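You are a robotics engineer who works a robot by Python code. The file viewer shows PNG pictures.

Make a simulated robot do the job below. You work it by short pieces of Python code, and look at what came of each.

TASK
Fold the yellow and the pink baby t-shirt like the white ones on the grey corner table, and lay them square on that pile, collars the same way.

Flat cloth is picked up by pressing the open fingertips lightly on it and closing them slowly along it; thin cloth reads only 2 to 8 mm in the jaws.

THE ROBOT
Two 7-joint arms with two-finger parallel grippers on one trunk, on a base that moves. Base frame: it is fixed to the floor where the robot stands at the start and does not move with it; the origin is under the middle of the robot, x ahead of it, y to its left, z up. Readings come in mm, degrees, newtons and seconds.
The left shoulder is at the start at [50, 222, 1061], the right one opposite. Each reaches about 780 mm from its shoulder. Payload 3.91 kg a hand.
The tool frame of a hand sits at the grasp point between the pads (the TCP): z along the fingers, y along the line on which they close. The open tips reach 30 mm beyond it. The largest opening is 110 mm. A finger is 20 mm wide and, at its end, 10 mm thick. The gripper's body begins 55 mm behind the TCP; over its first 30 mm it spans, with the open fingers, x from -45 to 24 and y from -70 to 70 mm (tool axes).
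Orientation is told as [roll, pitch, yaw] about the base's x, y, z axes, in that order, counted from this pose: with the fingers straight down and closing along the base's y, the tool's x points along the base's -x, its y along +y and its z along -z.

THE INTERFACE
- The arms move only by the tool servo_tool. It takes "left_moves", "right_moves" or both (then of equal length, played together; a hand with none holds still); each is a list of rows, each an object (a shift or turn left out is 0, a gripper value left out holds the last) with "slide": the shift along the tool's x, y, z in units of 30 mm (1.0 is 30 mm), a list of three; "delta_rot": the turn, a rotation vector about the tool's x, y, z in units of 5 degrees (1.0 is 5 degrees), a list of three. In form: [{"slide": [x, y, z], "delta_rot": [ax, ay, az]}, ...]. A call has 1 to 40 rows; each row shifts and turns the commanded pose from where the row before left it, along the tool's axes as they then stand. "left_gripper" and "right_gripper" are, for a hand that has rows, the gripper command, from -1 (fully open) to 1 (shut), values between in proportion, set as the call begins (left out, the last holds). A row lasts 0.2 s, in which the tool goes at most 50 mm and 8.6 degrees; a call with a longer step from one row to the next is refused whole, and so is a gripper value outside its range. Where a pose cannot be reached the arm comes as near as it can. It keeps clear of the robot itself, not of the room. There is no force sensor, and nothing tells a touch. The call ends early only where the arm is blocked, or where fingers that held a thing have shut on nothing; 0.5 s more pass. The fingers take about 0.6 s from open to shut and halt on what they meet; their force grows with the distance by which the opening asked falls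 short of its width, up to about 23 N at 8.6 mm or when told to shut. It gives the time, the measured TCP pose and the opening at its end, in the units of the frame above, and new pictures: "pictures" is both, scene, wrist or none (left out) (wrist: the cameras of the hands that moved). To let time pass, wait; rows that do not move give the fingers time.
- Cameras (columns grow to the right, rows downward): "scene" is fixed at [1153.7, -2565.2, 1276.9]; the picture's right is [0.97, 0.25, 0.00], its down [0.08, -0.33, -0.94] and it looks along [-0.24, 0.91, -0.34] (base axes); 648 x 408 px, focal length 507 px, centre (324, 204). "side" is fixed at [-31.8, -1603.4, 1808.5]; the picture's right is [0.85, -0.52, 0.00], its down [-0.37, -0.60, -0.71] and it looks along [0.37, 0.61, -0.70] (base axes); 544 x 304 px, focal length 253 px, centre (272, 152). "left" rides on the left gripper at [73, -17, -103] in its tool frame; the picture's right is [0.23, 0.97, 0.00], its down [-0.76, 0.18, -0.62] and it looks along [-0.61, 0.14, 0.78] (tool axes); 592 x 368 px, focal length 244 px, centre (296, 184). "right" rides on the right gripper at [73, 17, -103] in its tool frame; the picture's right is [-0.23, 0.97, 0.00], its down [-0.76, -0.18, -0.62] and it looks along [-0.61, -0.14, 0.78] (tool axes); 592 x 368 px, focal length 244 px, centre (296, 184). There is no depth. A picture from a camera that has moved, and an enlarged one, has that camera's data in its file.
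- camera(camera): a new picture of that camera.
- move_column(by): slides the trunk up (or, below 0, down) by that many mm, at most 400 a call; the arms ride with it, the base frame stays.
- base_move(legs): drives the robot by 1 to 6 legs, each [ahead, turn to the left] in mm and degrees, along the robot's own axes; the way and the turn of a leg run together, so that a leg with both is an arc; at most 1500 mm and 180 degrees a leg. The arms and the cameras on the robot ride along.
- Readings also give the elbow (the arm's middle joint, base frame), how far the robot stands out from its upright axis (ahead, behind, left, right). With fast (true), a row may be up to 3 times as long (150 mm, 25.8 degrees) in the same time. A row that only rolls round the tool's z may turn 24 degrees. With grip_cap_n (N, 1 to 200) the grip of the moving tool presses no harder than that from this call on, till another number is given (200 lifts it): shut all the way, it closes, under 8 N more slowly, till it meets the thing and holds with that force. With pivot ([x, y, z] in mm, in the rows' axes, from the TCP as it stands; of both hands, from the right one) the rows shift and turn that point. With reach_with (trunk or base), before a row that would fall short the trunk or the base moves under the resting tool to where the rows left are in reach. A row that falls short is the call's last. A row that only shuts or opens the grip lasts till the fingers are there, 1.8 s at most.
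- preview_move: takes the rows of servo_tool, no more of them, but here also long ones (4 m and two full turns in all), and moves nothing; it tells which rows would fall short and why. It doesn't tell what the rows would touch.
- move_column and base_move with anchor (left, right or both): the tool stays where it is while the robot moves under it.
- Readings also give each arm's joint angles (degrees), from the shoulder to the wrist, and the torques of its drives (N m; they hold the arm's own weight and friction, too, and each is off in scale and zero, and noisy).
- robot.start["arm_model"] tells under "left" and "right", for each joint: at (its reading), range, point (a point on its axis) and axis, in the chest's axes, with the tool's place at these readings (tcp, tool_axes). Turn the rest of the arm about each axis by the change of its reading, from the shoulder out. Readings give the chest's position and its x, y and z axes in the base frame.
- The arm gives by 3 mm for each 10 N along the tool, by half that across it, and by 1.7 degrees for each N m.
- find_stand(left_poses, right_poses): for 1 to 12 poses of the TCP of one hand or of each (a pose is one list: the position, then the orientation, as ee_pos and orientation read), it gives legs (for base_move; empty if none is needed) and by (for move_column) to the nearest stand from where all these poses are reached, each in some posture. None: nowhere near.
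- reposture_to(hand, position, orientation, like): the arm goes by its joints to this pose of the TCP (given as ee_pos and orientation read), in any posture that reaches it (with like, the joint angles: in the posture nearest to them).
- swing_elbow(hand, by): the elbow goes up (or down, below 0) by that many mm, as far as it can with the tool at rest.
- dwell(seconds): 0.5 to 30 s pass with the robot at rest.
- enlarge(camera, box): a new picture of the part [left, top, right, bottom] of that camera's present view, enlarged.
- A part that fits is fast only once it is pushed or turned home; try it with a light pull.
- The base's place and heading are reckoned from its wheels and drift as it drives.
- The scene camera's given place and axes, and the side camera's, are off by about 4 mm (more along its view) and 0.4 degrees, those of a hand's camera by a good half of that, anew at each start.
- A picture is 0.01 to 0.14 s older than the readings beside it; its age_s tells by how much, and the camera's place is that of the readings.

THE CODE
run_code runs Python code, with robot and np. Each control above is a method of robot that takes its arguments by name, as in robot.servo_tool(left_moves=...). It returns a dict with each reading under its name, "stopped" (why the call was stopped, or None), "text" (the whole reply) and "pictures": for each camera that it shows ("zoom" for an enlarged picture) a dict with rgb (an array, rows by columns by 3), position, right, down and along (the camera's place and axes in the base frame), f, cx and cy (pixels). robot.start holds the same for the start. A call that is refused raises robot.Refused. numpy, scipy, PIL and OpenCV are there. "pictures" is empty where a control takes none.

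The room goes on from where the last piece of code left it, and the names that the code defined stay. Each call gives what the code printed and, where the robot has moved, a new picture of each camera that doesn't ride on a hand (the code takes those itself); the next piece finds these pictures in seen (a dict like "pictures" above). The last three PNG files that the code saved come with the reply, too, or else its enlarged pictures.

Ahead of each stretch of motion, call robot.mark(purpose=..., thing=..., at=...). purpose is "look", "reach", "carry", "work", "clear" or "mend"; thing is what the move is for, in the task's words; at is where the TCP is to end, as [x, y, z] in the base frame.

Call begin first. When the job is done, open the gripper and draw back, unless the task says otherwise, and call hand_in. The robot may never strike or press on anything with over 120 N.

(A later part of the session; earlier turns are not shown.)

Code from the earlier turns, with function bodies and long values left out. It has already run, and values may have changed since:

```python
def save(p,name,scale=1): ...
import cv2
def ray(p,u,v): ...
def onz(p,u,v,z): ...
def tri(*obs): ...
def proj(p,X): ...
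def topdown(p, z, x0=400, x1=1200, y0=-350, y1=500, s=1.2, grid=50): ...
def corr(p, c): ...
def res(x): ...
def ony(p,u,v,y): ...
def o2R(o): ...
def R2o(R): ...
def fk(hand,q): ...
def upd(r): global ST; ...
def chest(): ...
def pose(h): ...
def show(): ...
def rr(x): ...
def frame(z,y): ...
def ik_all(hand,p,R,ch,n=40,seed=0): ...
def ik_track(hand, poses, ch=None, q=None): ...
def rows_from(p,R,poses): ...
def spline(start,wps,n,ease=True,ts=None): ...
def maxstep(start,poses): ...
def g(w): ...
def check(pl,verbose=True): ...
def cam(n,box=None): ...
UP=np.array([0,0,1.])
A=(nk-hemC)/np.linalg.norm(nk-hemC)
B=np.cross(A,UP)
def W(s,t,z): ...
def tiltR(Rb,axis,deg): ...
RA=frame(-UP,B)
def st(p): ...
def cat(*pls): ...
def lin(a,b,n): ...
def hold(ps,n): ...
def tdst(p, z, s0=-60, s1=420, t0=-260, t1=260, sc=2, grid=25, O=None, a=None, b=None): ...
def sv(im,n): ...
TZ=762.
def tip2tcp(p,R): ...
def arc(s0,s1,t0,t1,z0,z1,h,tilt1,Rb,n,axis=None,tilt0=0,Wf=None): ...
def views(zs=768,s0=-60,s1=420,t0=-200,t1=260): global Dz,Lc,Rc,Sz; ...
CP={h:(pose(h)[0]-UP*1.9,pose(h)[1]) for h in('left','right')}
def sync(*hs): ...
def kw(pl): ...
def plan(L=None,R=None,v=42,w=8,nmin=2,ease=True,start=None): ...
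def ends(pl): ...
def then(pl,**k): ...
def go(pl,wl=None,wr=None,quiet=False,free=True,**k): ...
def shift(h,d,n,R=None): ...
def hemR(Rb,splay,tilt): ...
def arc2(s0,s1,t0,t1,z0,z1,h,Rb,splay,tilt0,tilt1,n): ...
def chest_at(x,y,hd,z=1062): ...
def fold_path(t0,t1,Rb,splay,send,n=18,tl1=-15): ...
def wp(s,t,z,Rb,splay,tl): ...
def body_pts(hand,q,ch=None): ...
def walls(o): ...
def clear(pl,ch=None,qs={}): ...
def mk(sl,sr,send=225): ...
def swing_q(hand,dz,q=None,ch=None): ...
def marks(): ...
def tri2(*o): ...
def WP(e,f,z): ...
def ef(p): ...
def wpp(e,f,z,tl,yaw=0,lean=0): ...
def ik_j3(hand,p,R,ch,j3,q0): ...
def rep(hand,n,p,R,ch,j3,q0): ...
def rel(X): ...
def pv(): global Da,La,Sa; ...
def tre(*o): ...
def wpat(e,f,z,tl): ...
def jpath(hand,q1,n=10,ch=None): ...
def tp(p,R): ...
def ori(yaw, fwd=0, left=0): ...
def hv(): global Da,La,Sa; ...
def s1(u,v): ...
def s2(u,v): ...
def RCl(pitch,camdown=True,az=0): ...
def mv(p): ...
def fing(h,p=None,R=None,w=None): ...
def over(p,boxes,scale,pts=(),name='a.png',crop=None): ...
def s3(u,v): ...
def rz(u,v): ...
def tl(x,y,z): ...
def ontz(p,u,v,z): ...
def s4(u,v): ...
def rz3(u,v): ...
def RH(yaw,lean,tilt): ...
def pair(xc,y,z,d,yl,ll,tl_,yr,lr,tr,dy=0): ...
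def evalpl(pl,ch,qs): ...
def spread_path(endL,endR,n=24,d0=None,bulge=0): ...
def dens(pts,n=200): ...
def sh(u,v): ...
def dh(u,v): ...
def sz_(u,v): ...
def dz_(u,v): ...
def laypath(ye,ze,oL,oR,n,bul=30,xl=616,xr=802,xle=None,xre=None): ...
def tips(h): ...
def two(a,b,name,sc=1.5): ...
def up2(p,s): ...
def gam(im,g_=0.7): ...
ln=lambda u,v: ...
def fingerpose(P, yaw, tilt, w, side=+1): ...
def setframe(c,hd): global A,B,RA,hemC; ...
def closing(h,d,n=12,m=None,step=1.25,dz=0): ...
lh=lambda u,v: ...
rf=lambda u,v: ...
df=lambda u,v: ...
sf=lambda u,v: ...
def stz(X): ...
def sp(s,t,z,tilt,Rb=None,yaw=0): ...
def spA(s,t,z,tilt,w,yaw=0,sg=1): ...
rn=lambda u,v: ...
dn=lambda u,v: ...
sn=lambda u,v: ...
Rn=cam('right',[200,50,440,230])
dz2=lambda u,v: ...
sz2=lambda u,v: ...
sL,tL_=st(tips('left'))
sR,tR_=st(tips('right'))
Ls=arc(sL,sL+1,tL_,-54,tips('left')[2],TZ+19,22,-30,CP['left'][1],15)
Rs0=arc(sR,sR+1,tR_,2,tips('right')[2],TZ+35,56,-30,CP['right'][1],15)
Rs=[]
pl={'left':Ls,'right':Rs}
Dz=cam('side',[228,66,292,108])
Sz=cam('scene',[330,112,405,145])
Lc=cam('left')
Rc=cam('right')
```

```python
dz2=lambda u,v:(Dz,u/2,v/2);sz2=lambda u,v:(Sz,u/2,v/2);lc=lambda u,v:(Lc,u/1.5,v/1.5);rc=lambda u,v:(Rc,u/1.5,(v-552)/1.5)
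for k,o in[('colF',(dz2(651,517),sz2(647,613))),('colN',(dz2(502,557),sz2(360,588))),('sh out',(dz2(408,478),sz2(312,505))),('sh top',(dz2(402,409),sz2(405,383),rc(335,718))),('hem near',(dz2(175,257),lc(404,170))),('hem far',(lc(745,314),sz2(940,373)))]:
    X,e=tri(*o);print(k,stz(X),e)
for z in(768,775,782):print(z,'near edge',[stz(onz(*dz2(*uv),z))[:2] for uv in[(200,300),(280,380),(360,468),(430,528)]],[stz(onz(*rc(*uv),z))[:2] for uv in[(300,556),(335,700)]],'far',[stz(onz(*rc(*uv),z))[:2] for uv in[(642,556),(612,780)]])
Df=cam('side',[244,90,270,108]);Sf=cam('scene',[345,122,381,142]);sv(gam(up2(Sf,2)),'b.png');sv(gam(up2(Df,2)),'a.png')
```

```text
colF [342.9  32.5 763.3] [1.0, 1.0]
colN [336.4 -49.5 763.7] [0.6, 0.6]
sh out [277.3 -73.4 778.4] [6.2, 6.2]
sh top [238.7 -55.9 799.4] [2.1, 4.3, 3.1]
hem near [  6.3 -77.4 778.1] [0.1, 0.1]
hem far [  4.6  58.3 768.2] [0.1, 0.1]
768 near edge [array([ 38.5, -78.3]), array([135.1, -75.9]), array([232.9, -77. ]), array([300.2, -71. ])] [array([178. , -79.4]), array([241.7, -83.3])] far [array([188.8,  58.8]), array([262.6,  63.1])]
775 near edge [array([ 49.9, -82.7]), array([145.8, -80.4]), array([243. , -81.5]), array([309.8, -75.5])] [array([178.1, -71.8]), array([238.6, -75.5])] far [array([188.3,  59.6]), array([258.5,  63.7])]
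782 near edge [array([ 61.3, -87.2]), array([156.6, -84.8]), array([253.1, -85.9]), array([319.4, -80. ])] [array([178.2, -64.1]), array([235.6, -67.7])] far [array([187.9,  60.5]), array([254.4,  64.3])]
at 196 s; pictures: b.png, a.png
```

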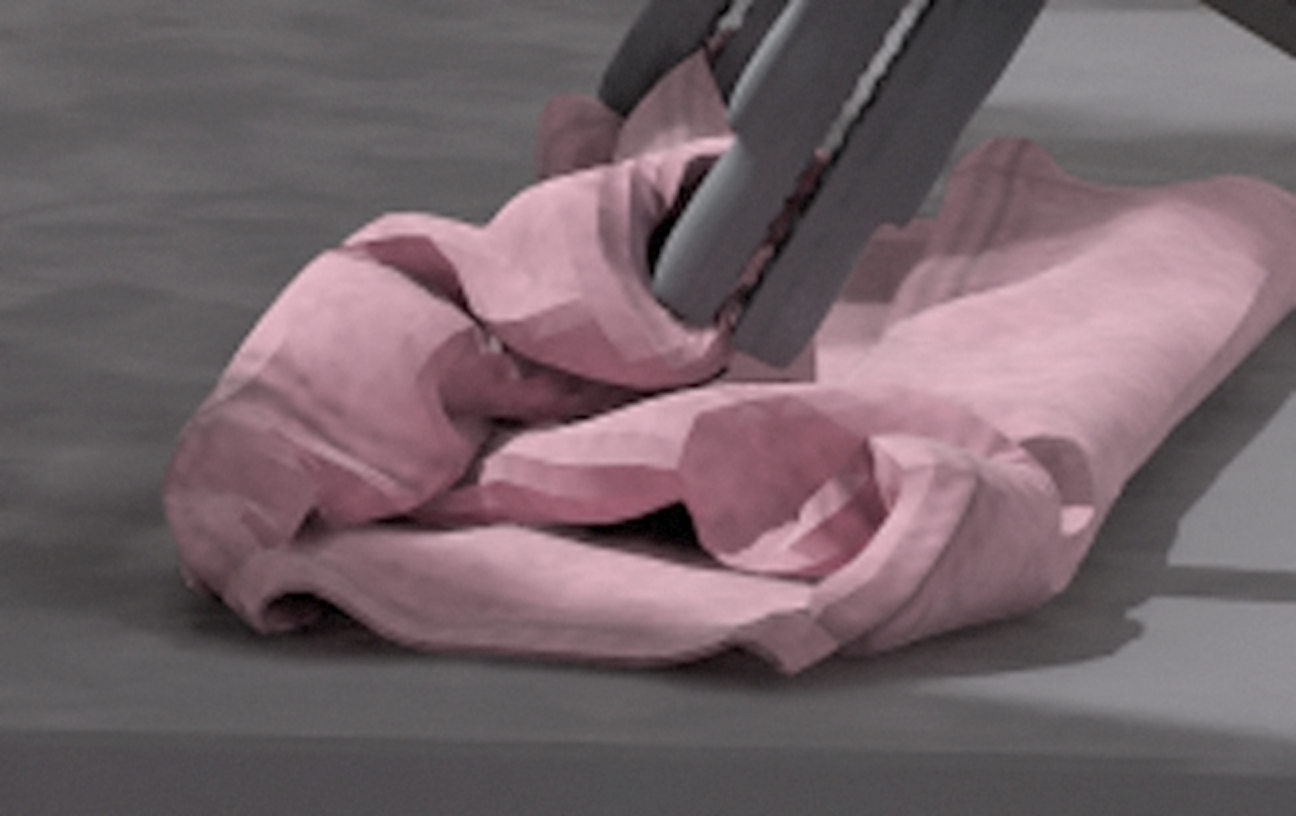

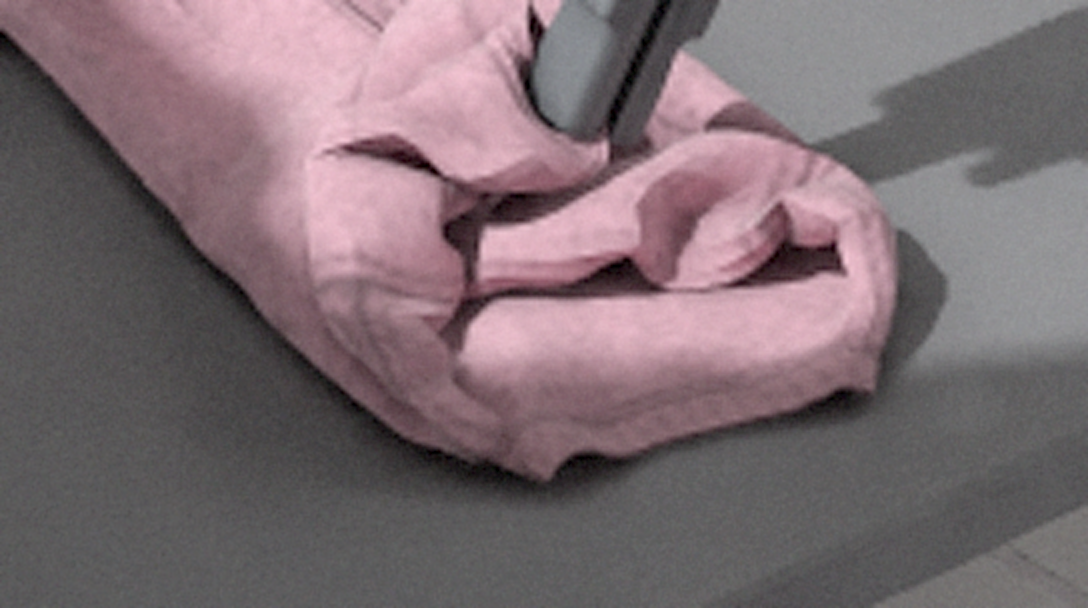

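```python
RR0=CP['right'][1];tR0=tips('right')
pl=plan(L=[sp(14,-50,780,-32)],R=[tp(tR0+B*11+A*3-UP*3,tiltR(RR0,A,-3))],v=7);clear(pl)
go(pl)
robot.mark(purpose='clear',thing='near flap of the pink t-shirt',at=W(255,50,860).round().tolist())
w=30
L=[spA(14,-50,786,25,w,0,-1),spA(14,-43,786,19,w,0,-1),spA(14,-33,786,13,w,0,-1),spA(14,-23,790,8,w,0,-1),spA(14,-15,801,4,w,0,-1),spA(14,-9,818,2,w,0,-1)]
R=[spA(256,14,800,26,w,6,-1),spA(256,22,801,20,w,5,-1),spA(256,31,804,14,w,4,-1),spA(256,39,810,9,w,3,-1),spA(256,44,820,4,w,2,-1),spA(256,46,835,2,w,0,-1)]
pl={'left':L,'right':R};print([maxstep(CP[h],pl[h]) for h in pl]);check(pl);clear(pl)
go(pl,wl=w,wr=w,grip_cap_n=200)
Dz=cam('side',[228,66,292,108]);Sz=cam('scene',[330,112,405,145]);sv(gam(up2(Sz,2)),'b.png');sv(gam(up2(Dz,2)),'a.png')
Lc=cam('left');Rc=cam('right');two(Lc,Rc,'c.png')
```

```text
arm gap 116.0 at 0 left/far wall [114. 213.] table 48.0
left [698.7 102.1 805.9] [-31.9, -0.2, -90.9] w 3.2 off [0.  0.5 0.5] [-0.2 -0.1  0.1] elbow [610.0, 271.0, 1105.0] q [75.7, 9.3, -112.8, 56.5, 114.0, -85.1, -51.1]
right [ 757.7 -142.1  819.2] [-32.6, 4.0, -85.3] w 2.5 off [-0.1 -0.3 -0.8] [-0.2 -0.  -0.1] elbow [629.0, -276.0, 1091.0] q [71.5, 18.0, -98.9, 46.5, -74.9, 94.8, -65.1]
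t 196.3 chest [289.5, 0.9, 1185.6]
[(np.float64(18.26995670149228), np.float64(6.903443415602219)), (np.float64(15.620562702842836), np.float64(7.713231259734668))]
rows 6 every row is in reach
left end q [  88.   19. -116.   84.   93.  -64.  -29.] elbow [ 610.  319. 1167.] max elbow y 319.0 min elbow z 1115.0 err 0.0
right end q [  80.   33. -101.   81.  -94.   74.  -37.] elbow [ 615. -350. 1139.] max elbow y -281.0 min elbow z 1100.0 err 0.0
arm gap 114.0 at 0 left/far wall [ 71. 219.] table 59.0
left [740.5 100.8 847. ] [-2.4, 0.3, -91.1] w 30.1 off [ 0.7 -0.1 -0.5] [ 0.3  0.4 -0.1] elbow [611.0, 315.0, 1171.0] q [89.3, 17.7, -117.9, 83.5, 94.9, -63.4, -30.1]
right [ 790.7 -142.6  865.1] [-2.2, -0.1, -91.1] w 29.7 off [ 0.1 -0.6  0.6] [-0.1  0.2 -0.1] elbow [617.0, -349.0, 1144.0] q [82.2, 32.9, -102.8, 81.3, -92.4, 73.5, -36.5]
t 198.0 chest [289.5, 0.8, 1184.3]
at 198 s; pictures: scene, side, b.png, a.png, c.png
```

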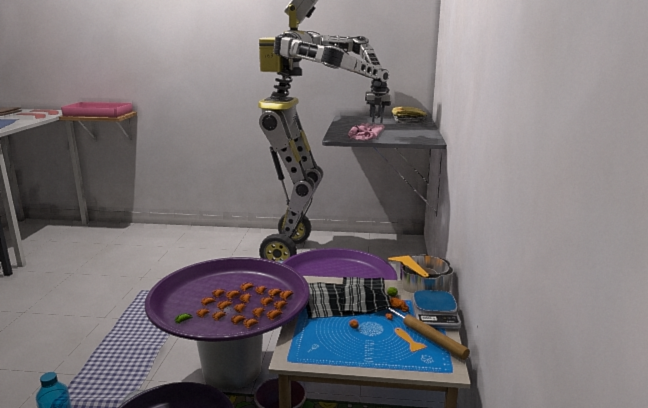

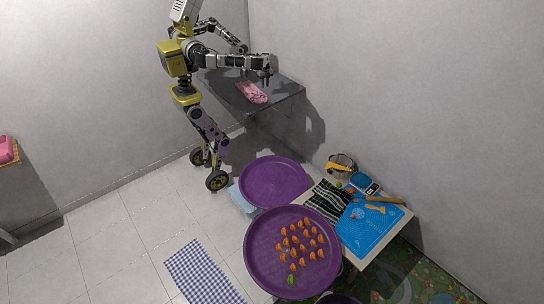

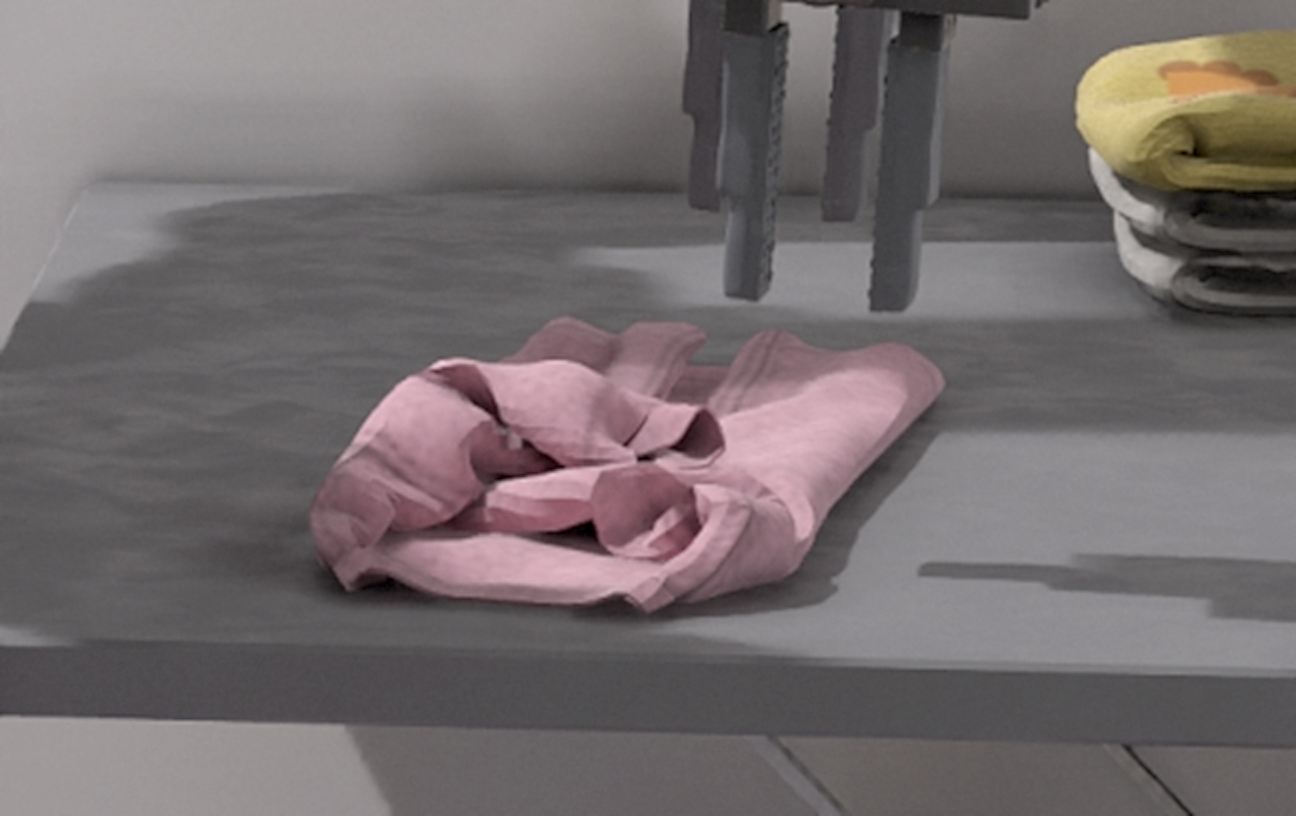

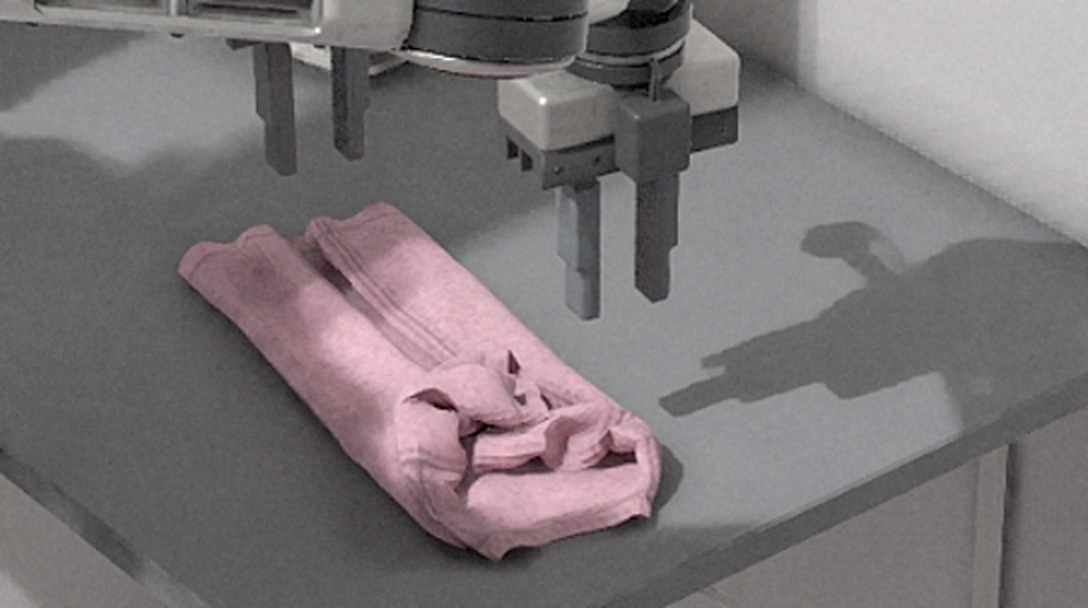

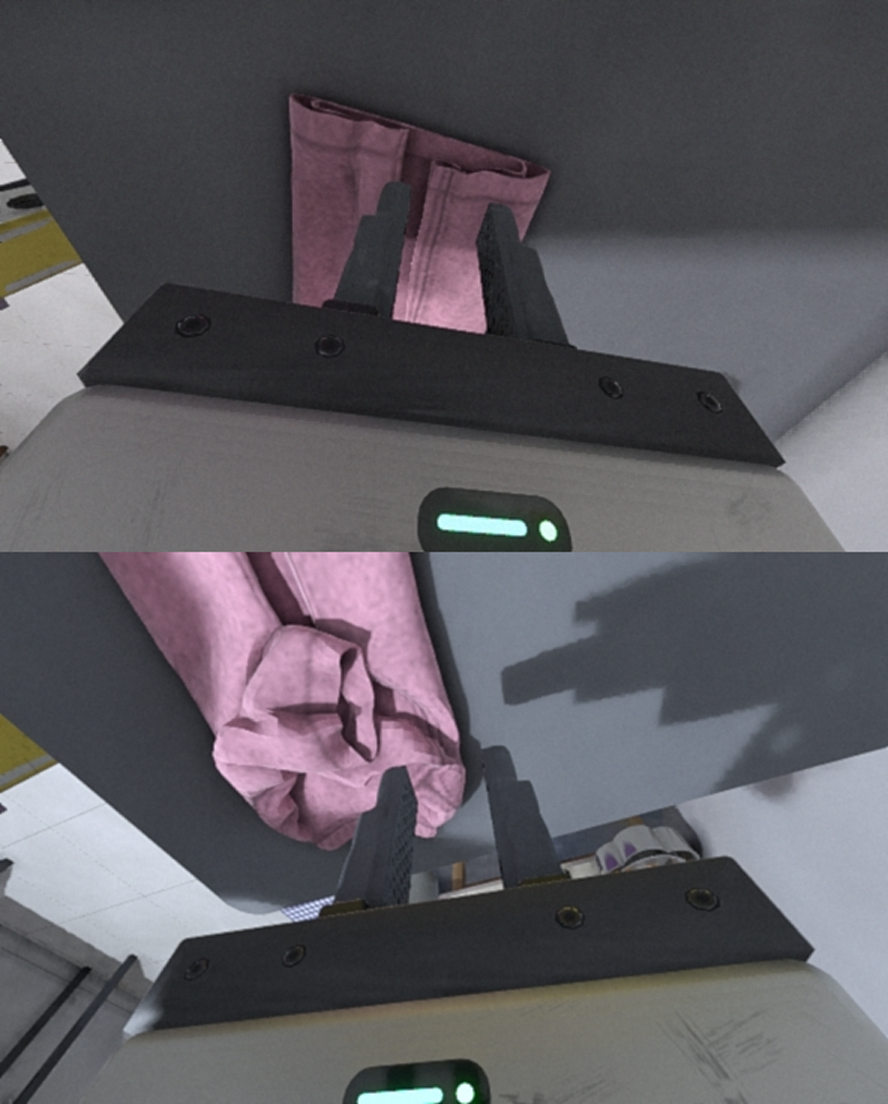

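```python
Df=cam('side',[244,88,270,106]);Sf=cam('scene',[345,120,381,142]);Rf=cam('right',[120,30,330,210])
sv(gam(up2(Sf,2),.8),'b.png');sv(gam(up2(Df,2.4),.8),'a.png');sv(up2(Rf,2.4),'c.png')
```

```text
at 198 s; pictures: b.png, a.png, c.png
```

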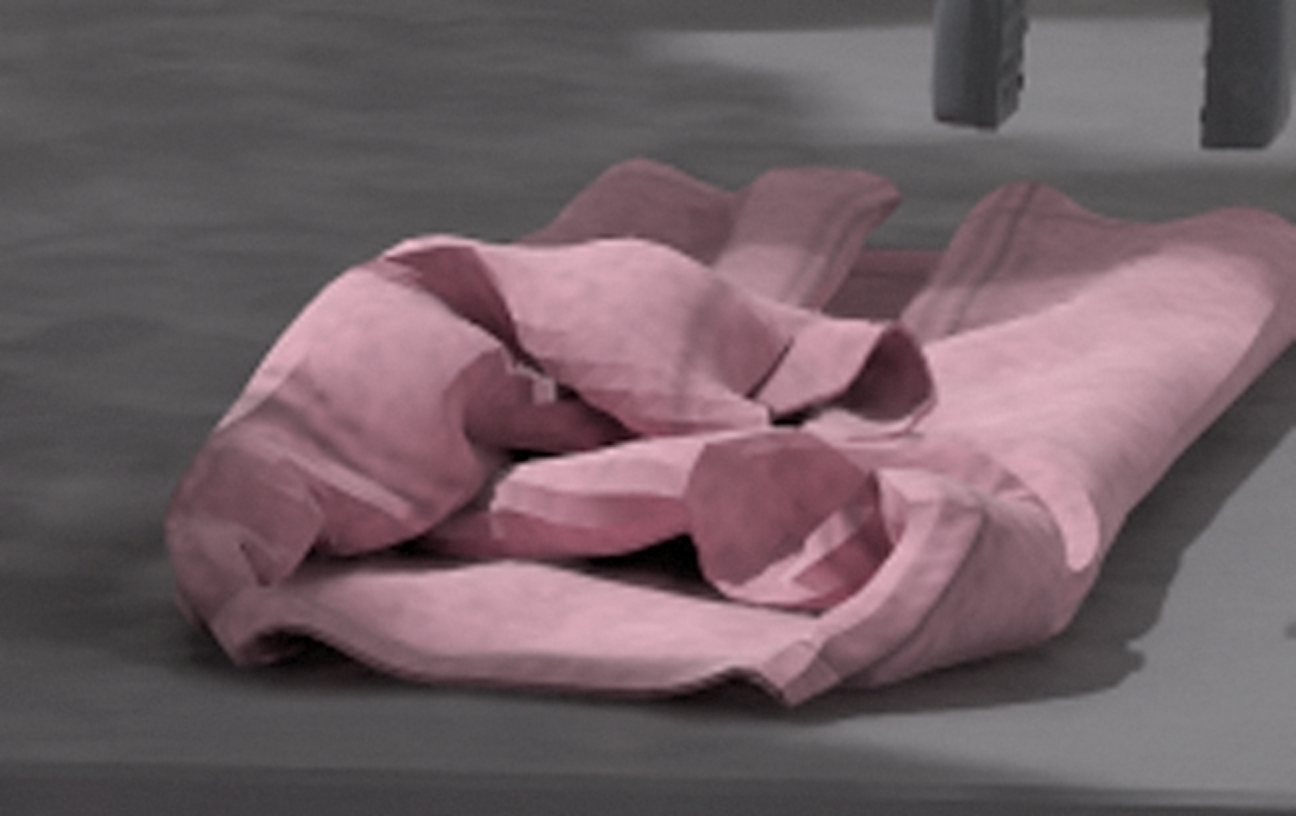

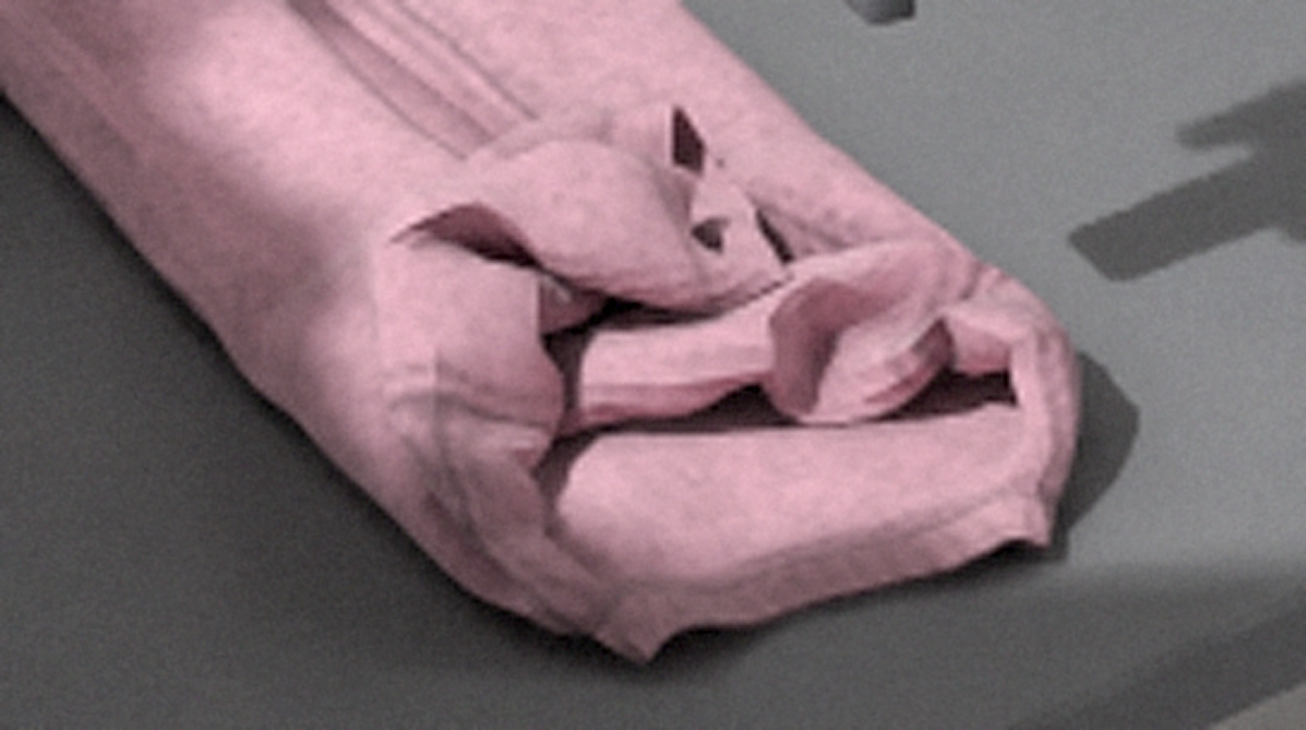

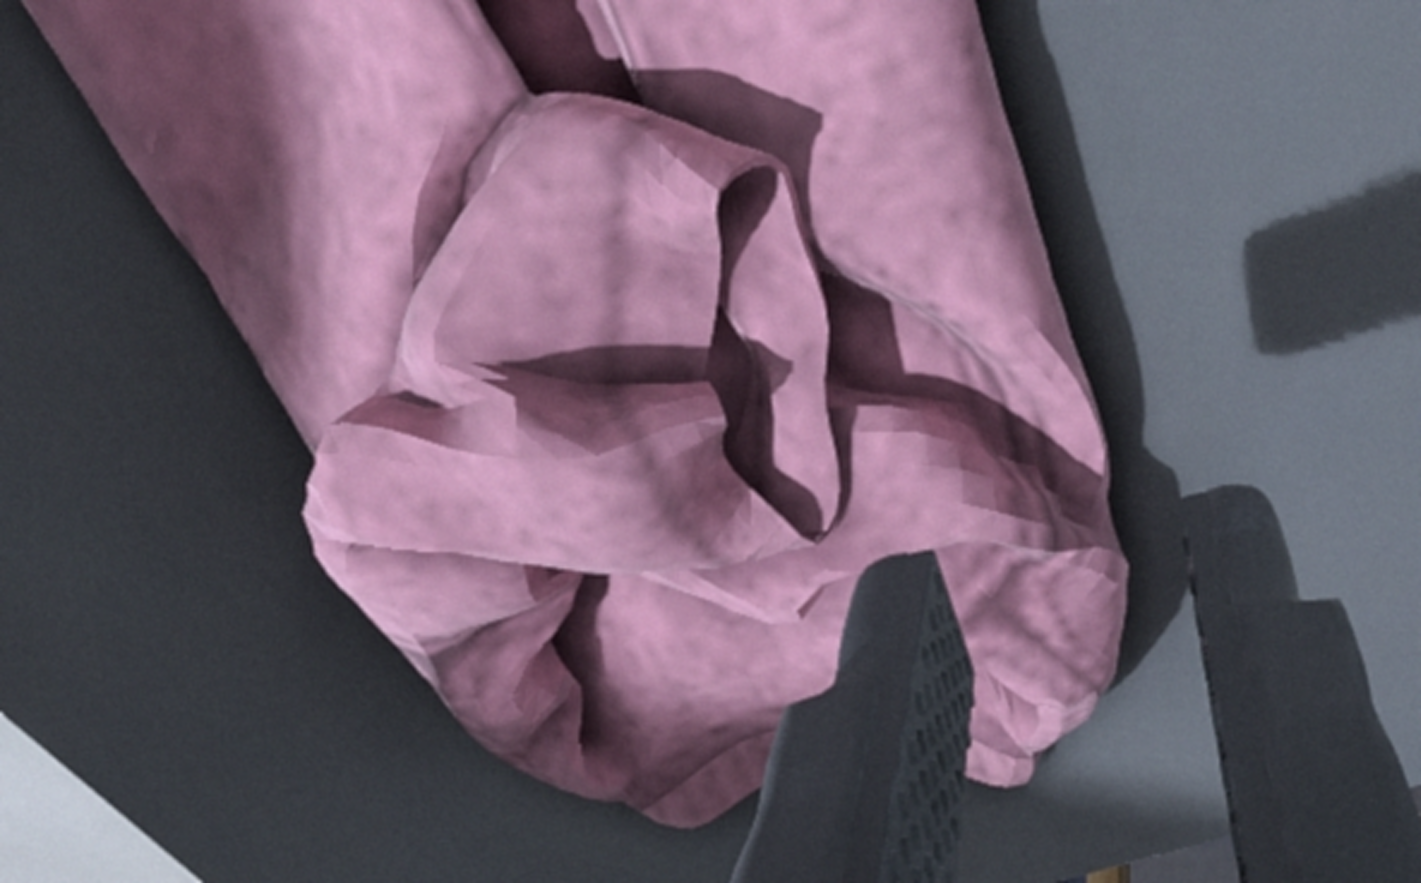

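```python
df=lambda u,v:(Df,u/2.4,v/2.4);sf=lambda u,v:(Sf,u/2,v/2);rf=lambda u,v:(Rf,u/2.4,v/2.4)
for k,o in[('N cuff sh',(df(785,280),sf(772,415),rf(820,540))),('N cuff pit',(df(678,108),sf(895,322),rf(730,182))),('N lump top',(df(478,205),sf(450,240),rf(325,440))),('N mid top',(df(600,145),sf(630,240),rf(600,450))),('N seam',(df(545,435),sf(420,515),rf(570,590))),('N seam2',(df(400,385),sf(275,395),rf(425,655))),('N armpit',(df(465,160),rf(528,95))),
 ('F cuff sh',(df(580,415),sf(495,530))),('F dent',(df(775,320),sf(695,450),rf(800,612))),('F seam',(df(945,320),sf(880,472))),('F top',(df(890,245),sf(790,432))),('colN',(df(648,660),sf(240,665),rf(690,826))),('colF',(df(1045,545),sf(790,705),rf(1030,785)))]:
    X,e=tri(*o);print(k,stz(X),e)
```

```text
N cuff sh [269.3  14.9 789.8] [1.0, 1.5, 0.9]
N cuff pit [212.2  23.2 794.7] [0.4, 1.0, 1.3]
N lump top [234.2 -40.2 806.8] [7.6, 3.7, 5.4]
N mid top [240.1  -8.9 809.4] [1.2, 5.5, 5.3]
N seam [275.1 -39.8 774.6] [0.7, 1.4, 0.9]
N seam2 [272.4 -64.4 791.4] [4.4, 2.3, 3.0]
N armpit [194.2  -9.2 781.1] [6.3, 6.3]
F cuff sh [266.2 -28.7 770.6] [0.3, 0.3]
F dent [282.1   6.  788.4] [1.2, 1.4, 0.5]
F seam [297.   35.8 788.7] [0.3, 0.3]
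F top [291.1  24.7 798.3] [6.3, 6.3]
colN [342.7 -51.4 765.3] [3.0, 1.4, 2.4]
colF [346.   31.3 765.4] [1.8, 2.2, 1.4]
at 198 s; pictures: none, as the robot has not moved
```

```python
robot.mark(purpose='work',thing='sleeves of the pink t-shirt: smooth them flat',at=W(245,-8,796).round().tolist())
pl=plan(R=[sp(254,-10,830,0),sp(252,-24,812,0)],v=26)
pl=then(pl,R=[sp(249,-17,790,0),sp(244,-9,772,0)],v=12,ease=False)
pl['right']+=[sp(244,-9,765,0)]*2
check(pl);clear(pl)
go(pl,wr=42,free=False)
Sf=cam('scene',[345,116,381,142]);sv(gam(up2(Sf,2),.8),'a.png')
pl=plan(R=[sp(243,-7,790,0),sp(225,5,830,0)],v=22,ease=False)
go(pl)
Df=cam('side',[244,88,270,106]);Sf=cam('scene',[345,120,381,142]);Rf=cam('right',[180,60,400,240])
sv(gam(up2(Sf,2),.8),'b.png');sv(np.hstack([gam(up2(Df,1.5),.8),cv2.resize(Rf['rgb'],(734,456))]),'c.png')
```

```text
rows 11 every row is in reach
right end q [  75.   35. -108.   94. -106.   65.  -21.] elbow [ 604. -360. 1113.] max elbow y -359.0 min elbow z 1113.0 err 0.0
arm gap 90.0 at 8 left/far wall [ 75. 256.] table 77.0
right [ 719.8 -128.7  798.8] [-0.2, 0.1, -90.8] w 41.9 off [0.1 0.1 3.8] [0.1 0.2 0.2] elbow [603.0, -362.0, 1112.0] q [74.8, 35.5, -107.1, 94.3, -105.3, 65.7, -22.0]
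t 200.5 chest [288.8, 0.8, 1184.5]
right [ 733.6 -109.5  860.1] [0.0, 0.0, -90.9] w 41.6 off [-0.5  0.6  0.1] [0.  0.  0.1] elbow [613.0, -355.0, 1142.0] q [81.5, 34.2, -104.4, 96.7, -99.6, 71.9, -21.1]
t 201.7 chest [289.5, 0.8, 1185.3]
at 202 s; pictures: scene, side, a.png, b.png, c.png
```

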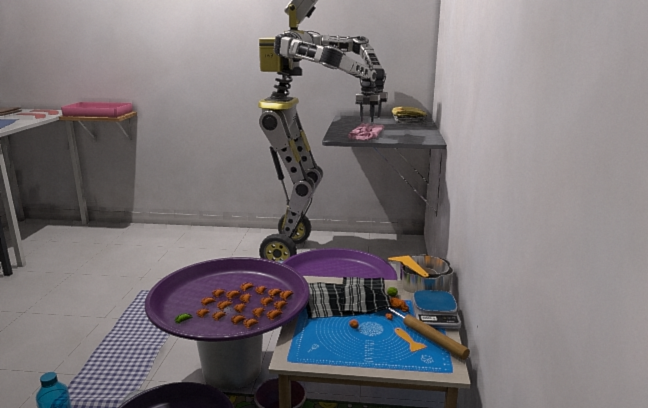

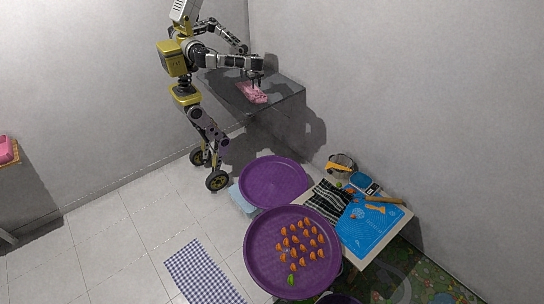

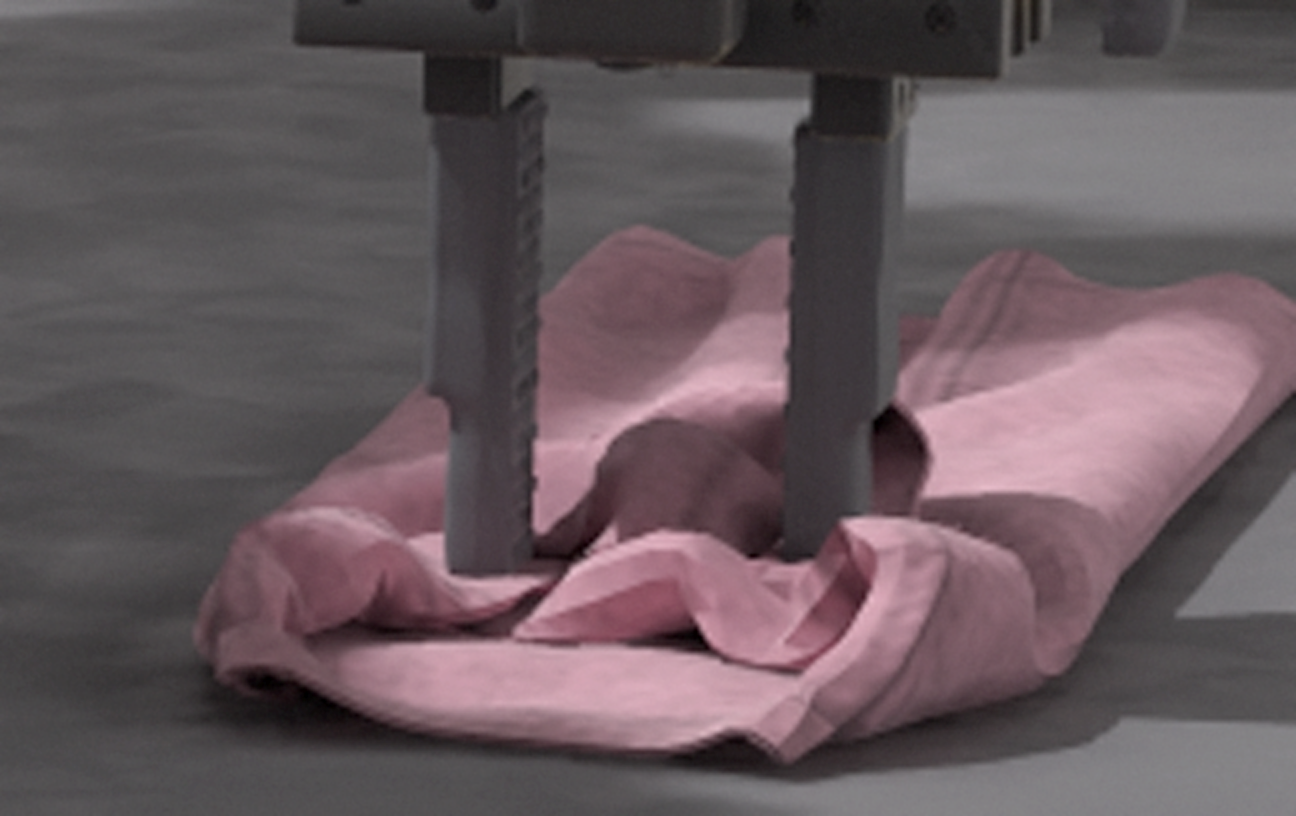

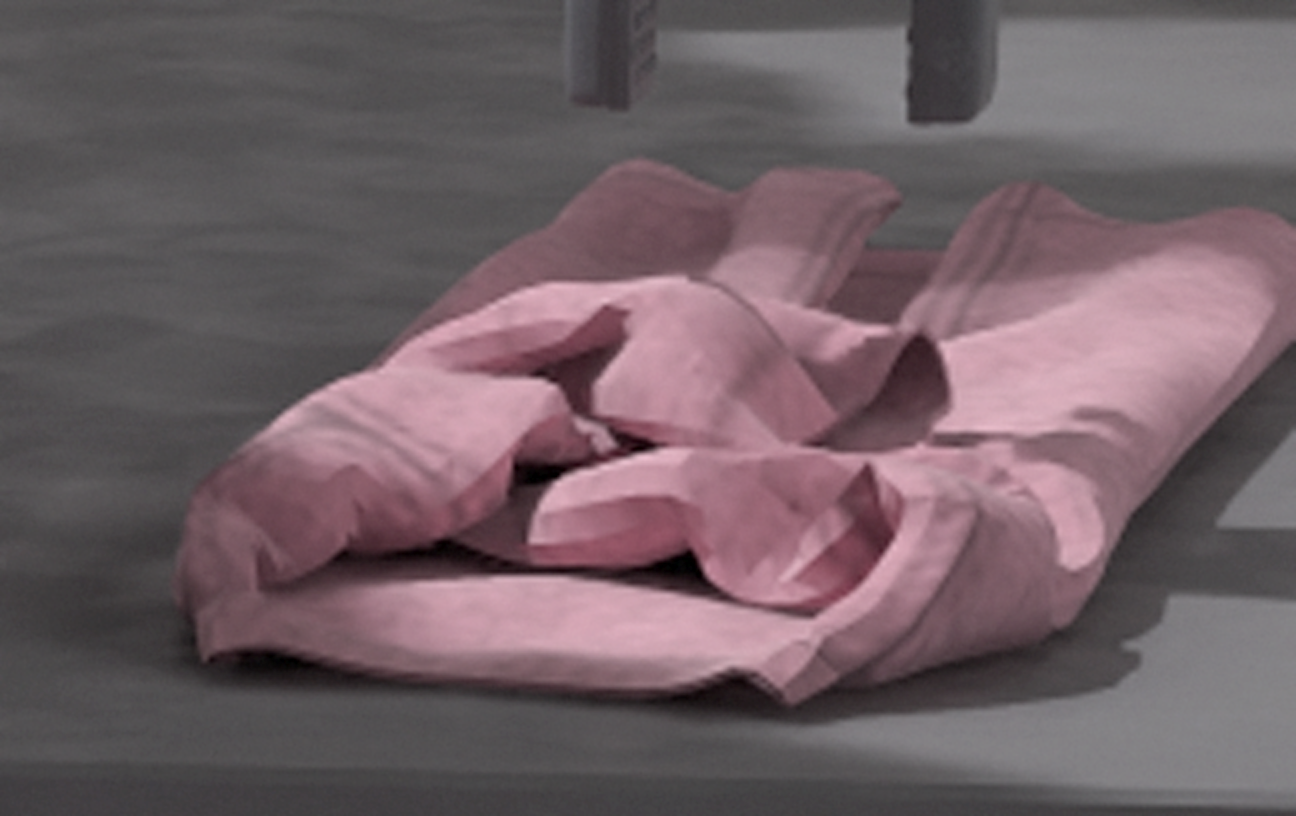

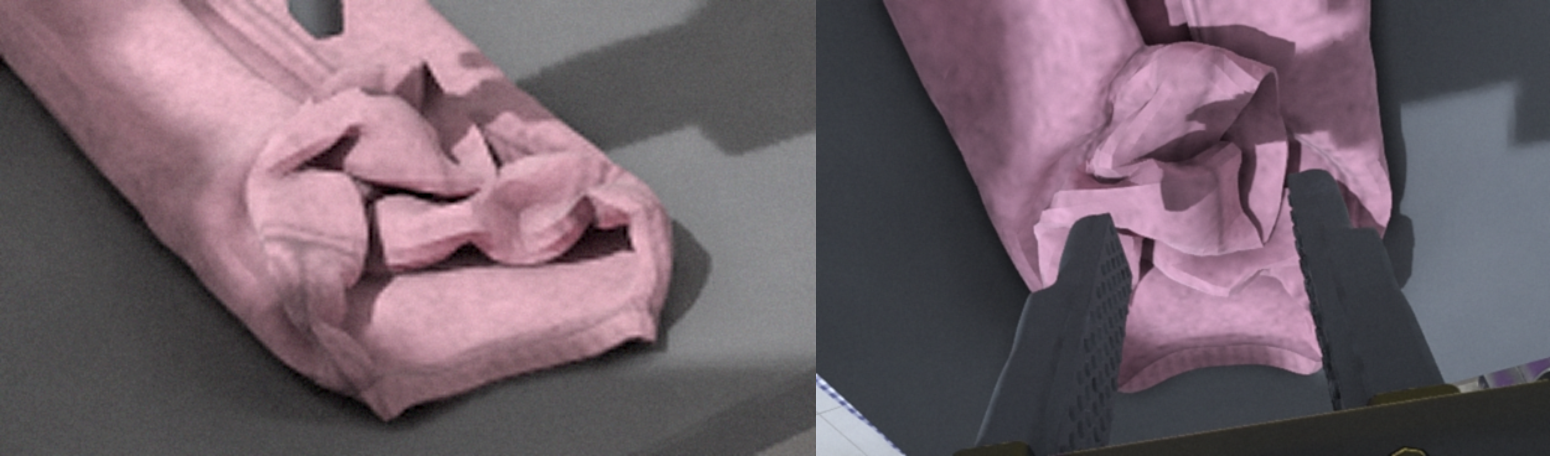

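```python
Lh=cam('left',[170,40,400,200]);sv(gam(np.hstack([tdst(Lh,765,-20,80,-100,80,4.5,10),tdst(Lh,778,-20,80,-100,80,4.5,10)])),'a.png');sv(gam(up2(Lh,2)),'b.png')
RLn=o2R([0,0,-1]);RRf=o2R([0,0,-181])
def hp(s,t,z,Rb,splay,tilt):
    # splay>0: fingers point away from the robot; tilt>0: fingers point to the hem side (wrist toward the collar)
    R=tiltR(tiltR(Rb,A,splay),B,-tilt);return tp(W(s,t,z),R)
print(hp(0,0,0,RLn,11,20)[1][:,2])
tl0,tr0=-54,38
pre={'left':[hp(14,tl0,800,RLn,11,-5)],'right':[hp(14,tr0,800,RRf,-7,-5)]}
pl=plan(L=[hp(10,-45,835,o2R([0,0,-50]),8,0),pre['left'][0]],R=[hp(130,50,850,o2R([0,0,-135]),-3,0),pre['right'][0]]);check(pl);g_=clear(pl);print(np.round(g_))
p2=then(pl,L=[hp(14,tl0,763,RLn,11,-5)],R=[hp(14,tr0,763,RRf,-7,-5)])
p2=then(p2,L=[hp(45,tl0,860,RLn,11,0),hp(85,tl0,925,RLn,11,5)],R=[hp(45,tr0,860,RRf,-7,0),hp(85,tr0,925,RRf,-7,5)])
p2=then(p2,L=[hp(160,tl0,885,RLn,11,14),hp(215,tl0,805,RLn,11,22)],R=[hp(160,tr0,885,RRf,-7,14),hp(215,tr0,805,RRf,-7,22)])
check(p2);print(np.round(clear(p2)));evalpl(p2,chest(),{})
```

```text
[ 0.18492053 -0.33901521 -0.92242782]
rows 16 every row is in reach
left end q [  85.   22. -118.  107.   63.  -68.   90.] elbow [ 601.  337. 1149.] max elbow y 352.0 min elbow z 1149.0 err 0.0
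right end q [ 73.  -9. -97.  41. -89.  74.  54.] elbow [ 625. -137. 1097.] max elbow y -137.0 min elbow z 1097.0 err 0.0
arm gap 28.0 at 15 left/far wall [ 37. 199.] table 105.0
[71. 70. 74. 83. 70. 55. 45. 39. 36. 37. 40. 45. 43. 35. 31. 28.]
rows 30 every row is in reach
left end q [  74.    6. -108.   93.   59.  -51.   97.] elbow [ 611.  254. 1100.] max elbow y 352.0 min elbow z 1100.0 err 0.0
right end q [  79.   10. -109.   64.  -96.   89.   62.] elbow [ 643. -236. 1122.] max elbow y -117.0 min elbow z 1078.0 err 0.0
arm gap 28.0 at 17 left/far wall [ 37. 199.] table 68.0
[71. 70. 74. 83. 70. 55. 45. 39. 36. 37. 40. 45. 43. 35. 31. 28. 28. 28.
 28. 28. 28. 28. 28. 28. 28. 28. 28. 28. 28. 28.]
 gaps [71 70 74 83 70 55 45 39 36 37 40 45 43 35 31 28 28 28 28 28 28 28 28 28
 28 28 28 28 28 28] 
 err {'left': np.float64(0.0), 'right': np.float64(0.0)} walls [ 37. 199.] table 68
 qL [  74.    6. -108.   93.   59.  -51.   97.] qR [  79.   10. -109.   64.  -96.   89.   62.] 
 Lrange [  74.    6. -121.   86.   59.  -72.  -25.] [  95.   25. -104.  113.   94.  -51.   97.] 
 Rrange [  68.  -13. -109.   32.  -99.   71.  -18.] [ 88.  33. -95.  95. -85.  93.  65.]
at 202 s; pictures: scene, side, a.png, b.png
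```

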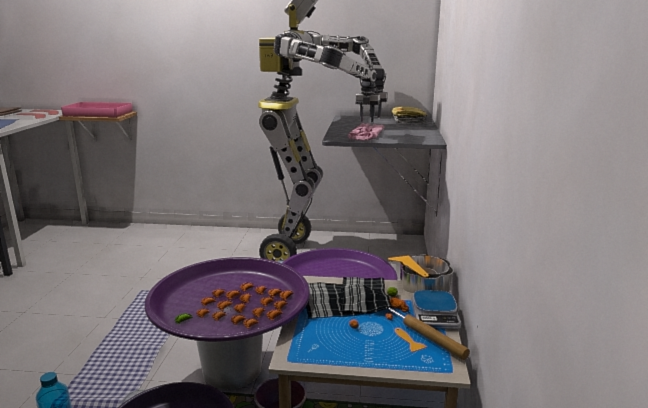

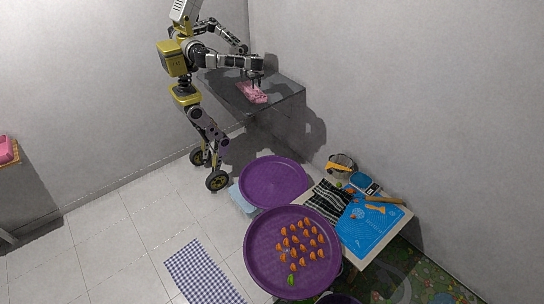

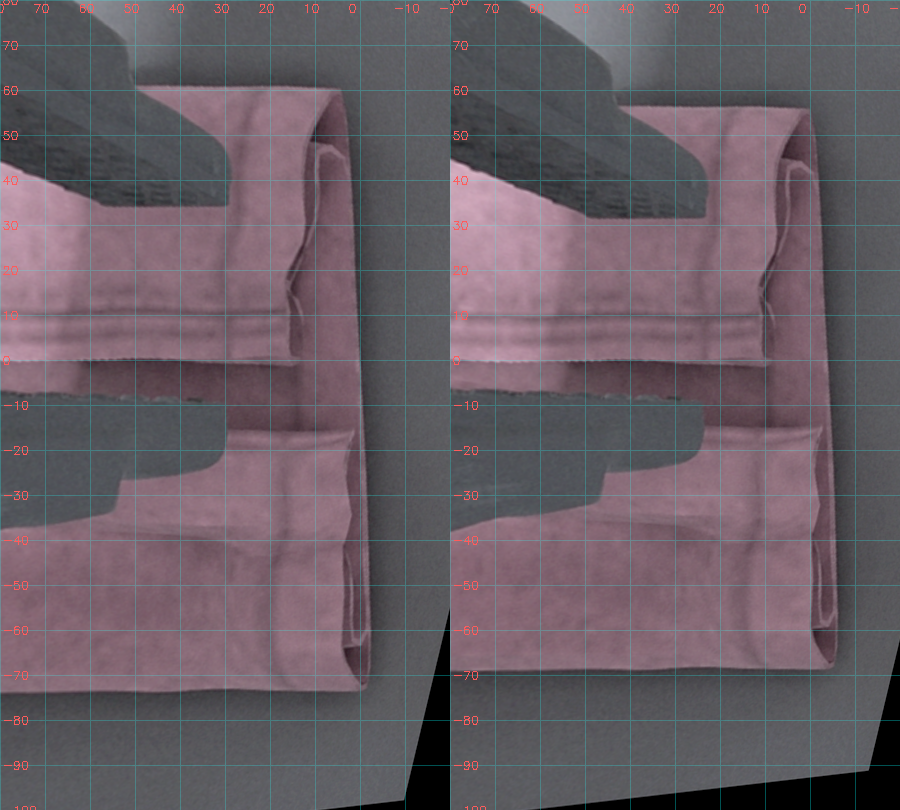

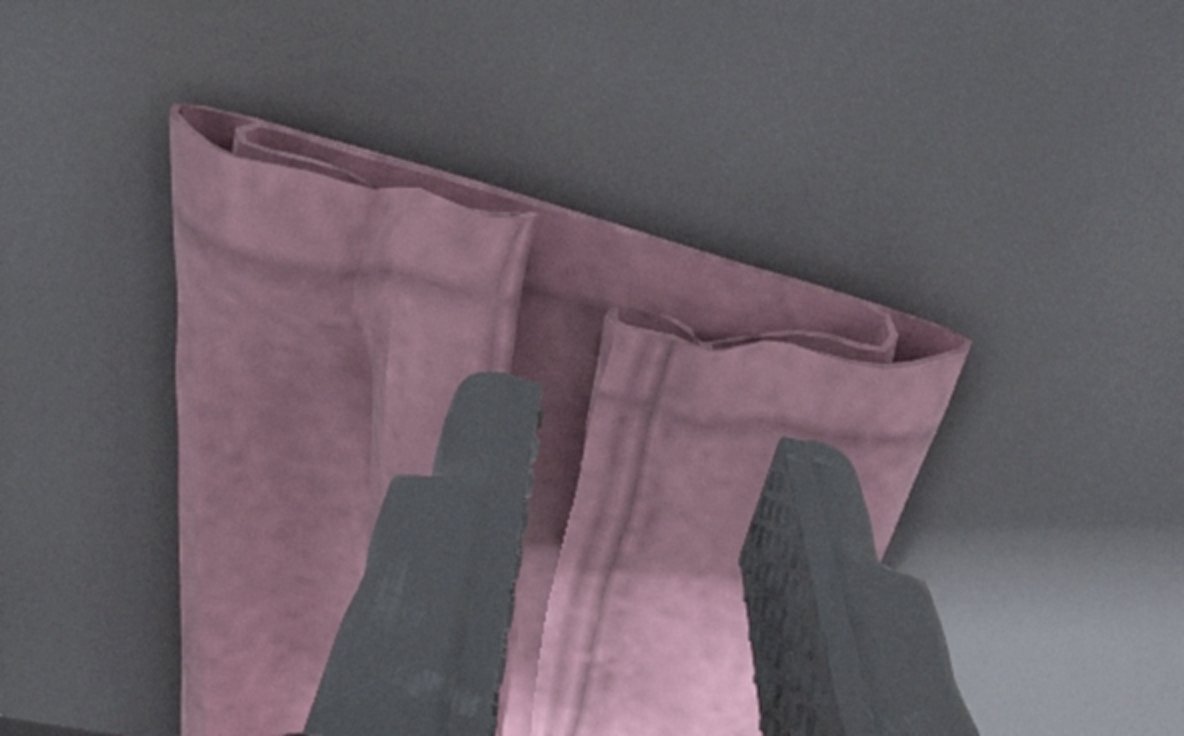

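```python
tl0,tr0=-52,37
pl=plan(L=[hp(10,-45,832,o2R([0,0,-50]),8,0),hp(12,tl0,802,RLn,11,3)],R=[hp(130,50,850,o2R([0,0,-135]),-3,0),hp(16.5,tr0,802,RRf,-7,3)]);check(pl);g_=clear(pl);print(np.round(g_))
p2=then(pl,L=[hp(12,tl0,762,RLn,11,3)],R=[hp(16.5,tr0,762,RRf,-7,3)])
p2=then(p2,L=[hp(45,tl0,860,RLn,11,0),hp(85,tl0,925,RLn,11,-5)],R=[hp(49,tr0,860,RRf,-7,0),hp(89,tr0,925,RRf,-7,-5)])
p2=then(p2,L=[hp(160,tl0,885,RLn,11,-14),hp(215,tl0,805,RLn,11,-22)],R=[hp(160,tr0,885,RRf,-7,-14),hp(215,tr0,805,RRf,-7,-22)])
check(p2);evalpl(p2,chest(),{})
```

```text
rows 16 every row is in reach
left end q [  83.   29. -116.  109.   62.  -61.   87.] elbow [ 586.  369. 1146.] max elbow y 369.0 min elbow z 1146.0 err 0.0
right end q [  73.  -17. -100.   30.  -91.   81.   52.] elbow [ 611.  -97. 1101.] max elbow y -97.0 min elbow z 1101.0 err 0.0
arm gap 26.0 at 15 left/far wall [ 18. 200.] table 109.0
[71. 70. 75. 83. 69. 54. 44. 38. 35. 35. 37. 41. 41. 33. 28. 26.]
rows 30 left hand would fall short: row 30 (row 30: joint 2 at its end (1 is at the shoulder); short by 8.0 mm and 1.0 degrees; the last pose is in reach with the trunk moved by -50.0 mm; with reach_with the robot looks for a place from which the rows are in reach)
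left end q [  58.  -23.  -90.   57.   42. -103.   74.] elbow [ 559.  104. 1044.] max elbow y 369.0 min elbow z 1044.0 err 4.6
right end q [ 61.  37. -78.  80. -90.  70.  39.] elbow [ 580. -370. 1067.] max elbow y -70.0 min elbow z 1067.0 err 2.7
 gaps [71 70 75 83 69 54 44 38 35 35 37 41 41 33 28 26 26 24 26 26 26 26 26 26
 26 26 26 26 25 27] 
 err {'left': np.float64(5.0), 'right': np.float64(3.0)} walls [ 18. 200.] table 69
 qL [  58.  -23.  -90.   57.   42. -103.   74.] qR [ 61.  37. -78.  80. -90.  70.  39.] 
 Lrange [  58.  -23. -121.   57.   42. -103.  -25.] [ 96.  29. -90. 111.  94. -57.  92.] 
 Rrange [  61.  -23. -104.   16. -101.   70.  -18.] [ 82.  37. -78.  95. -90.  91.  64.]
at 202 s; pictures: scene, side
```

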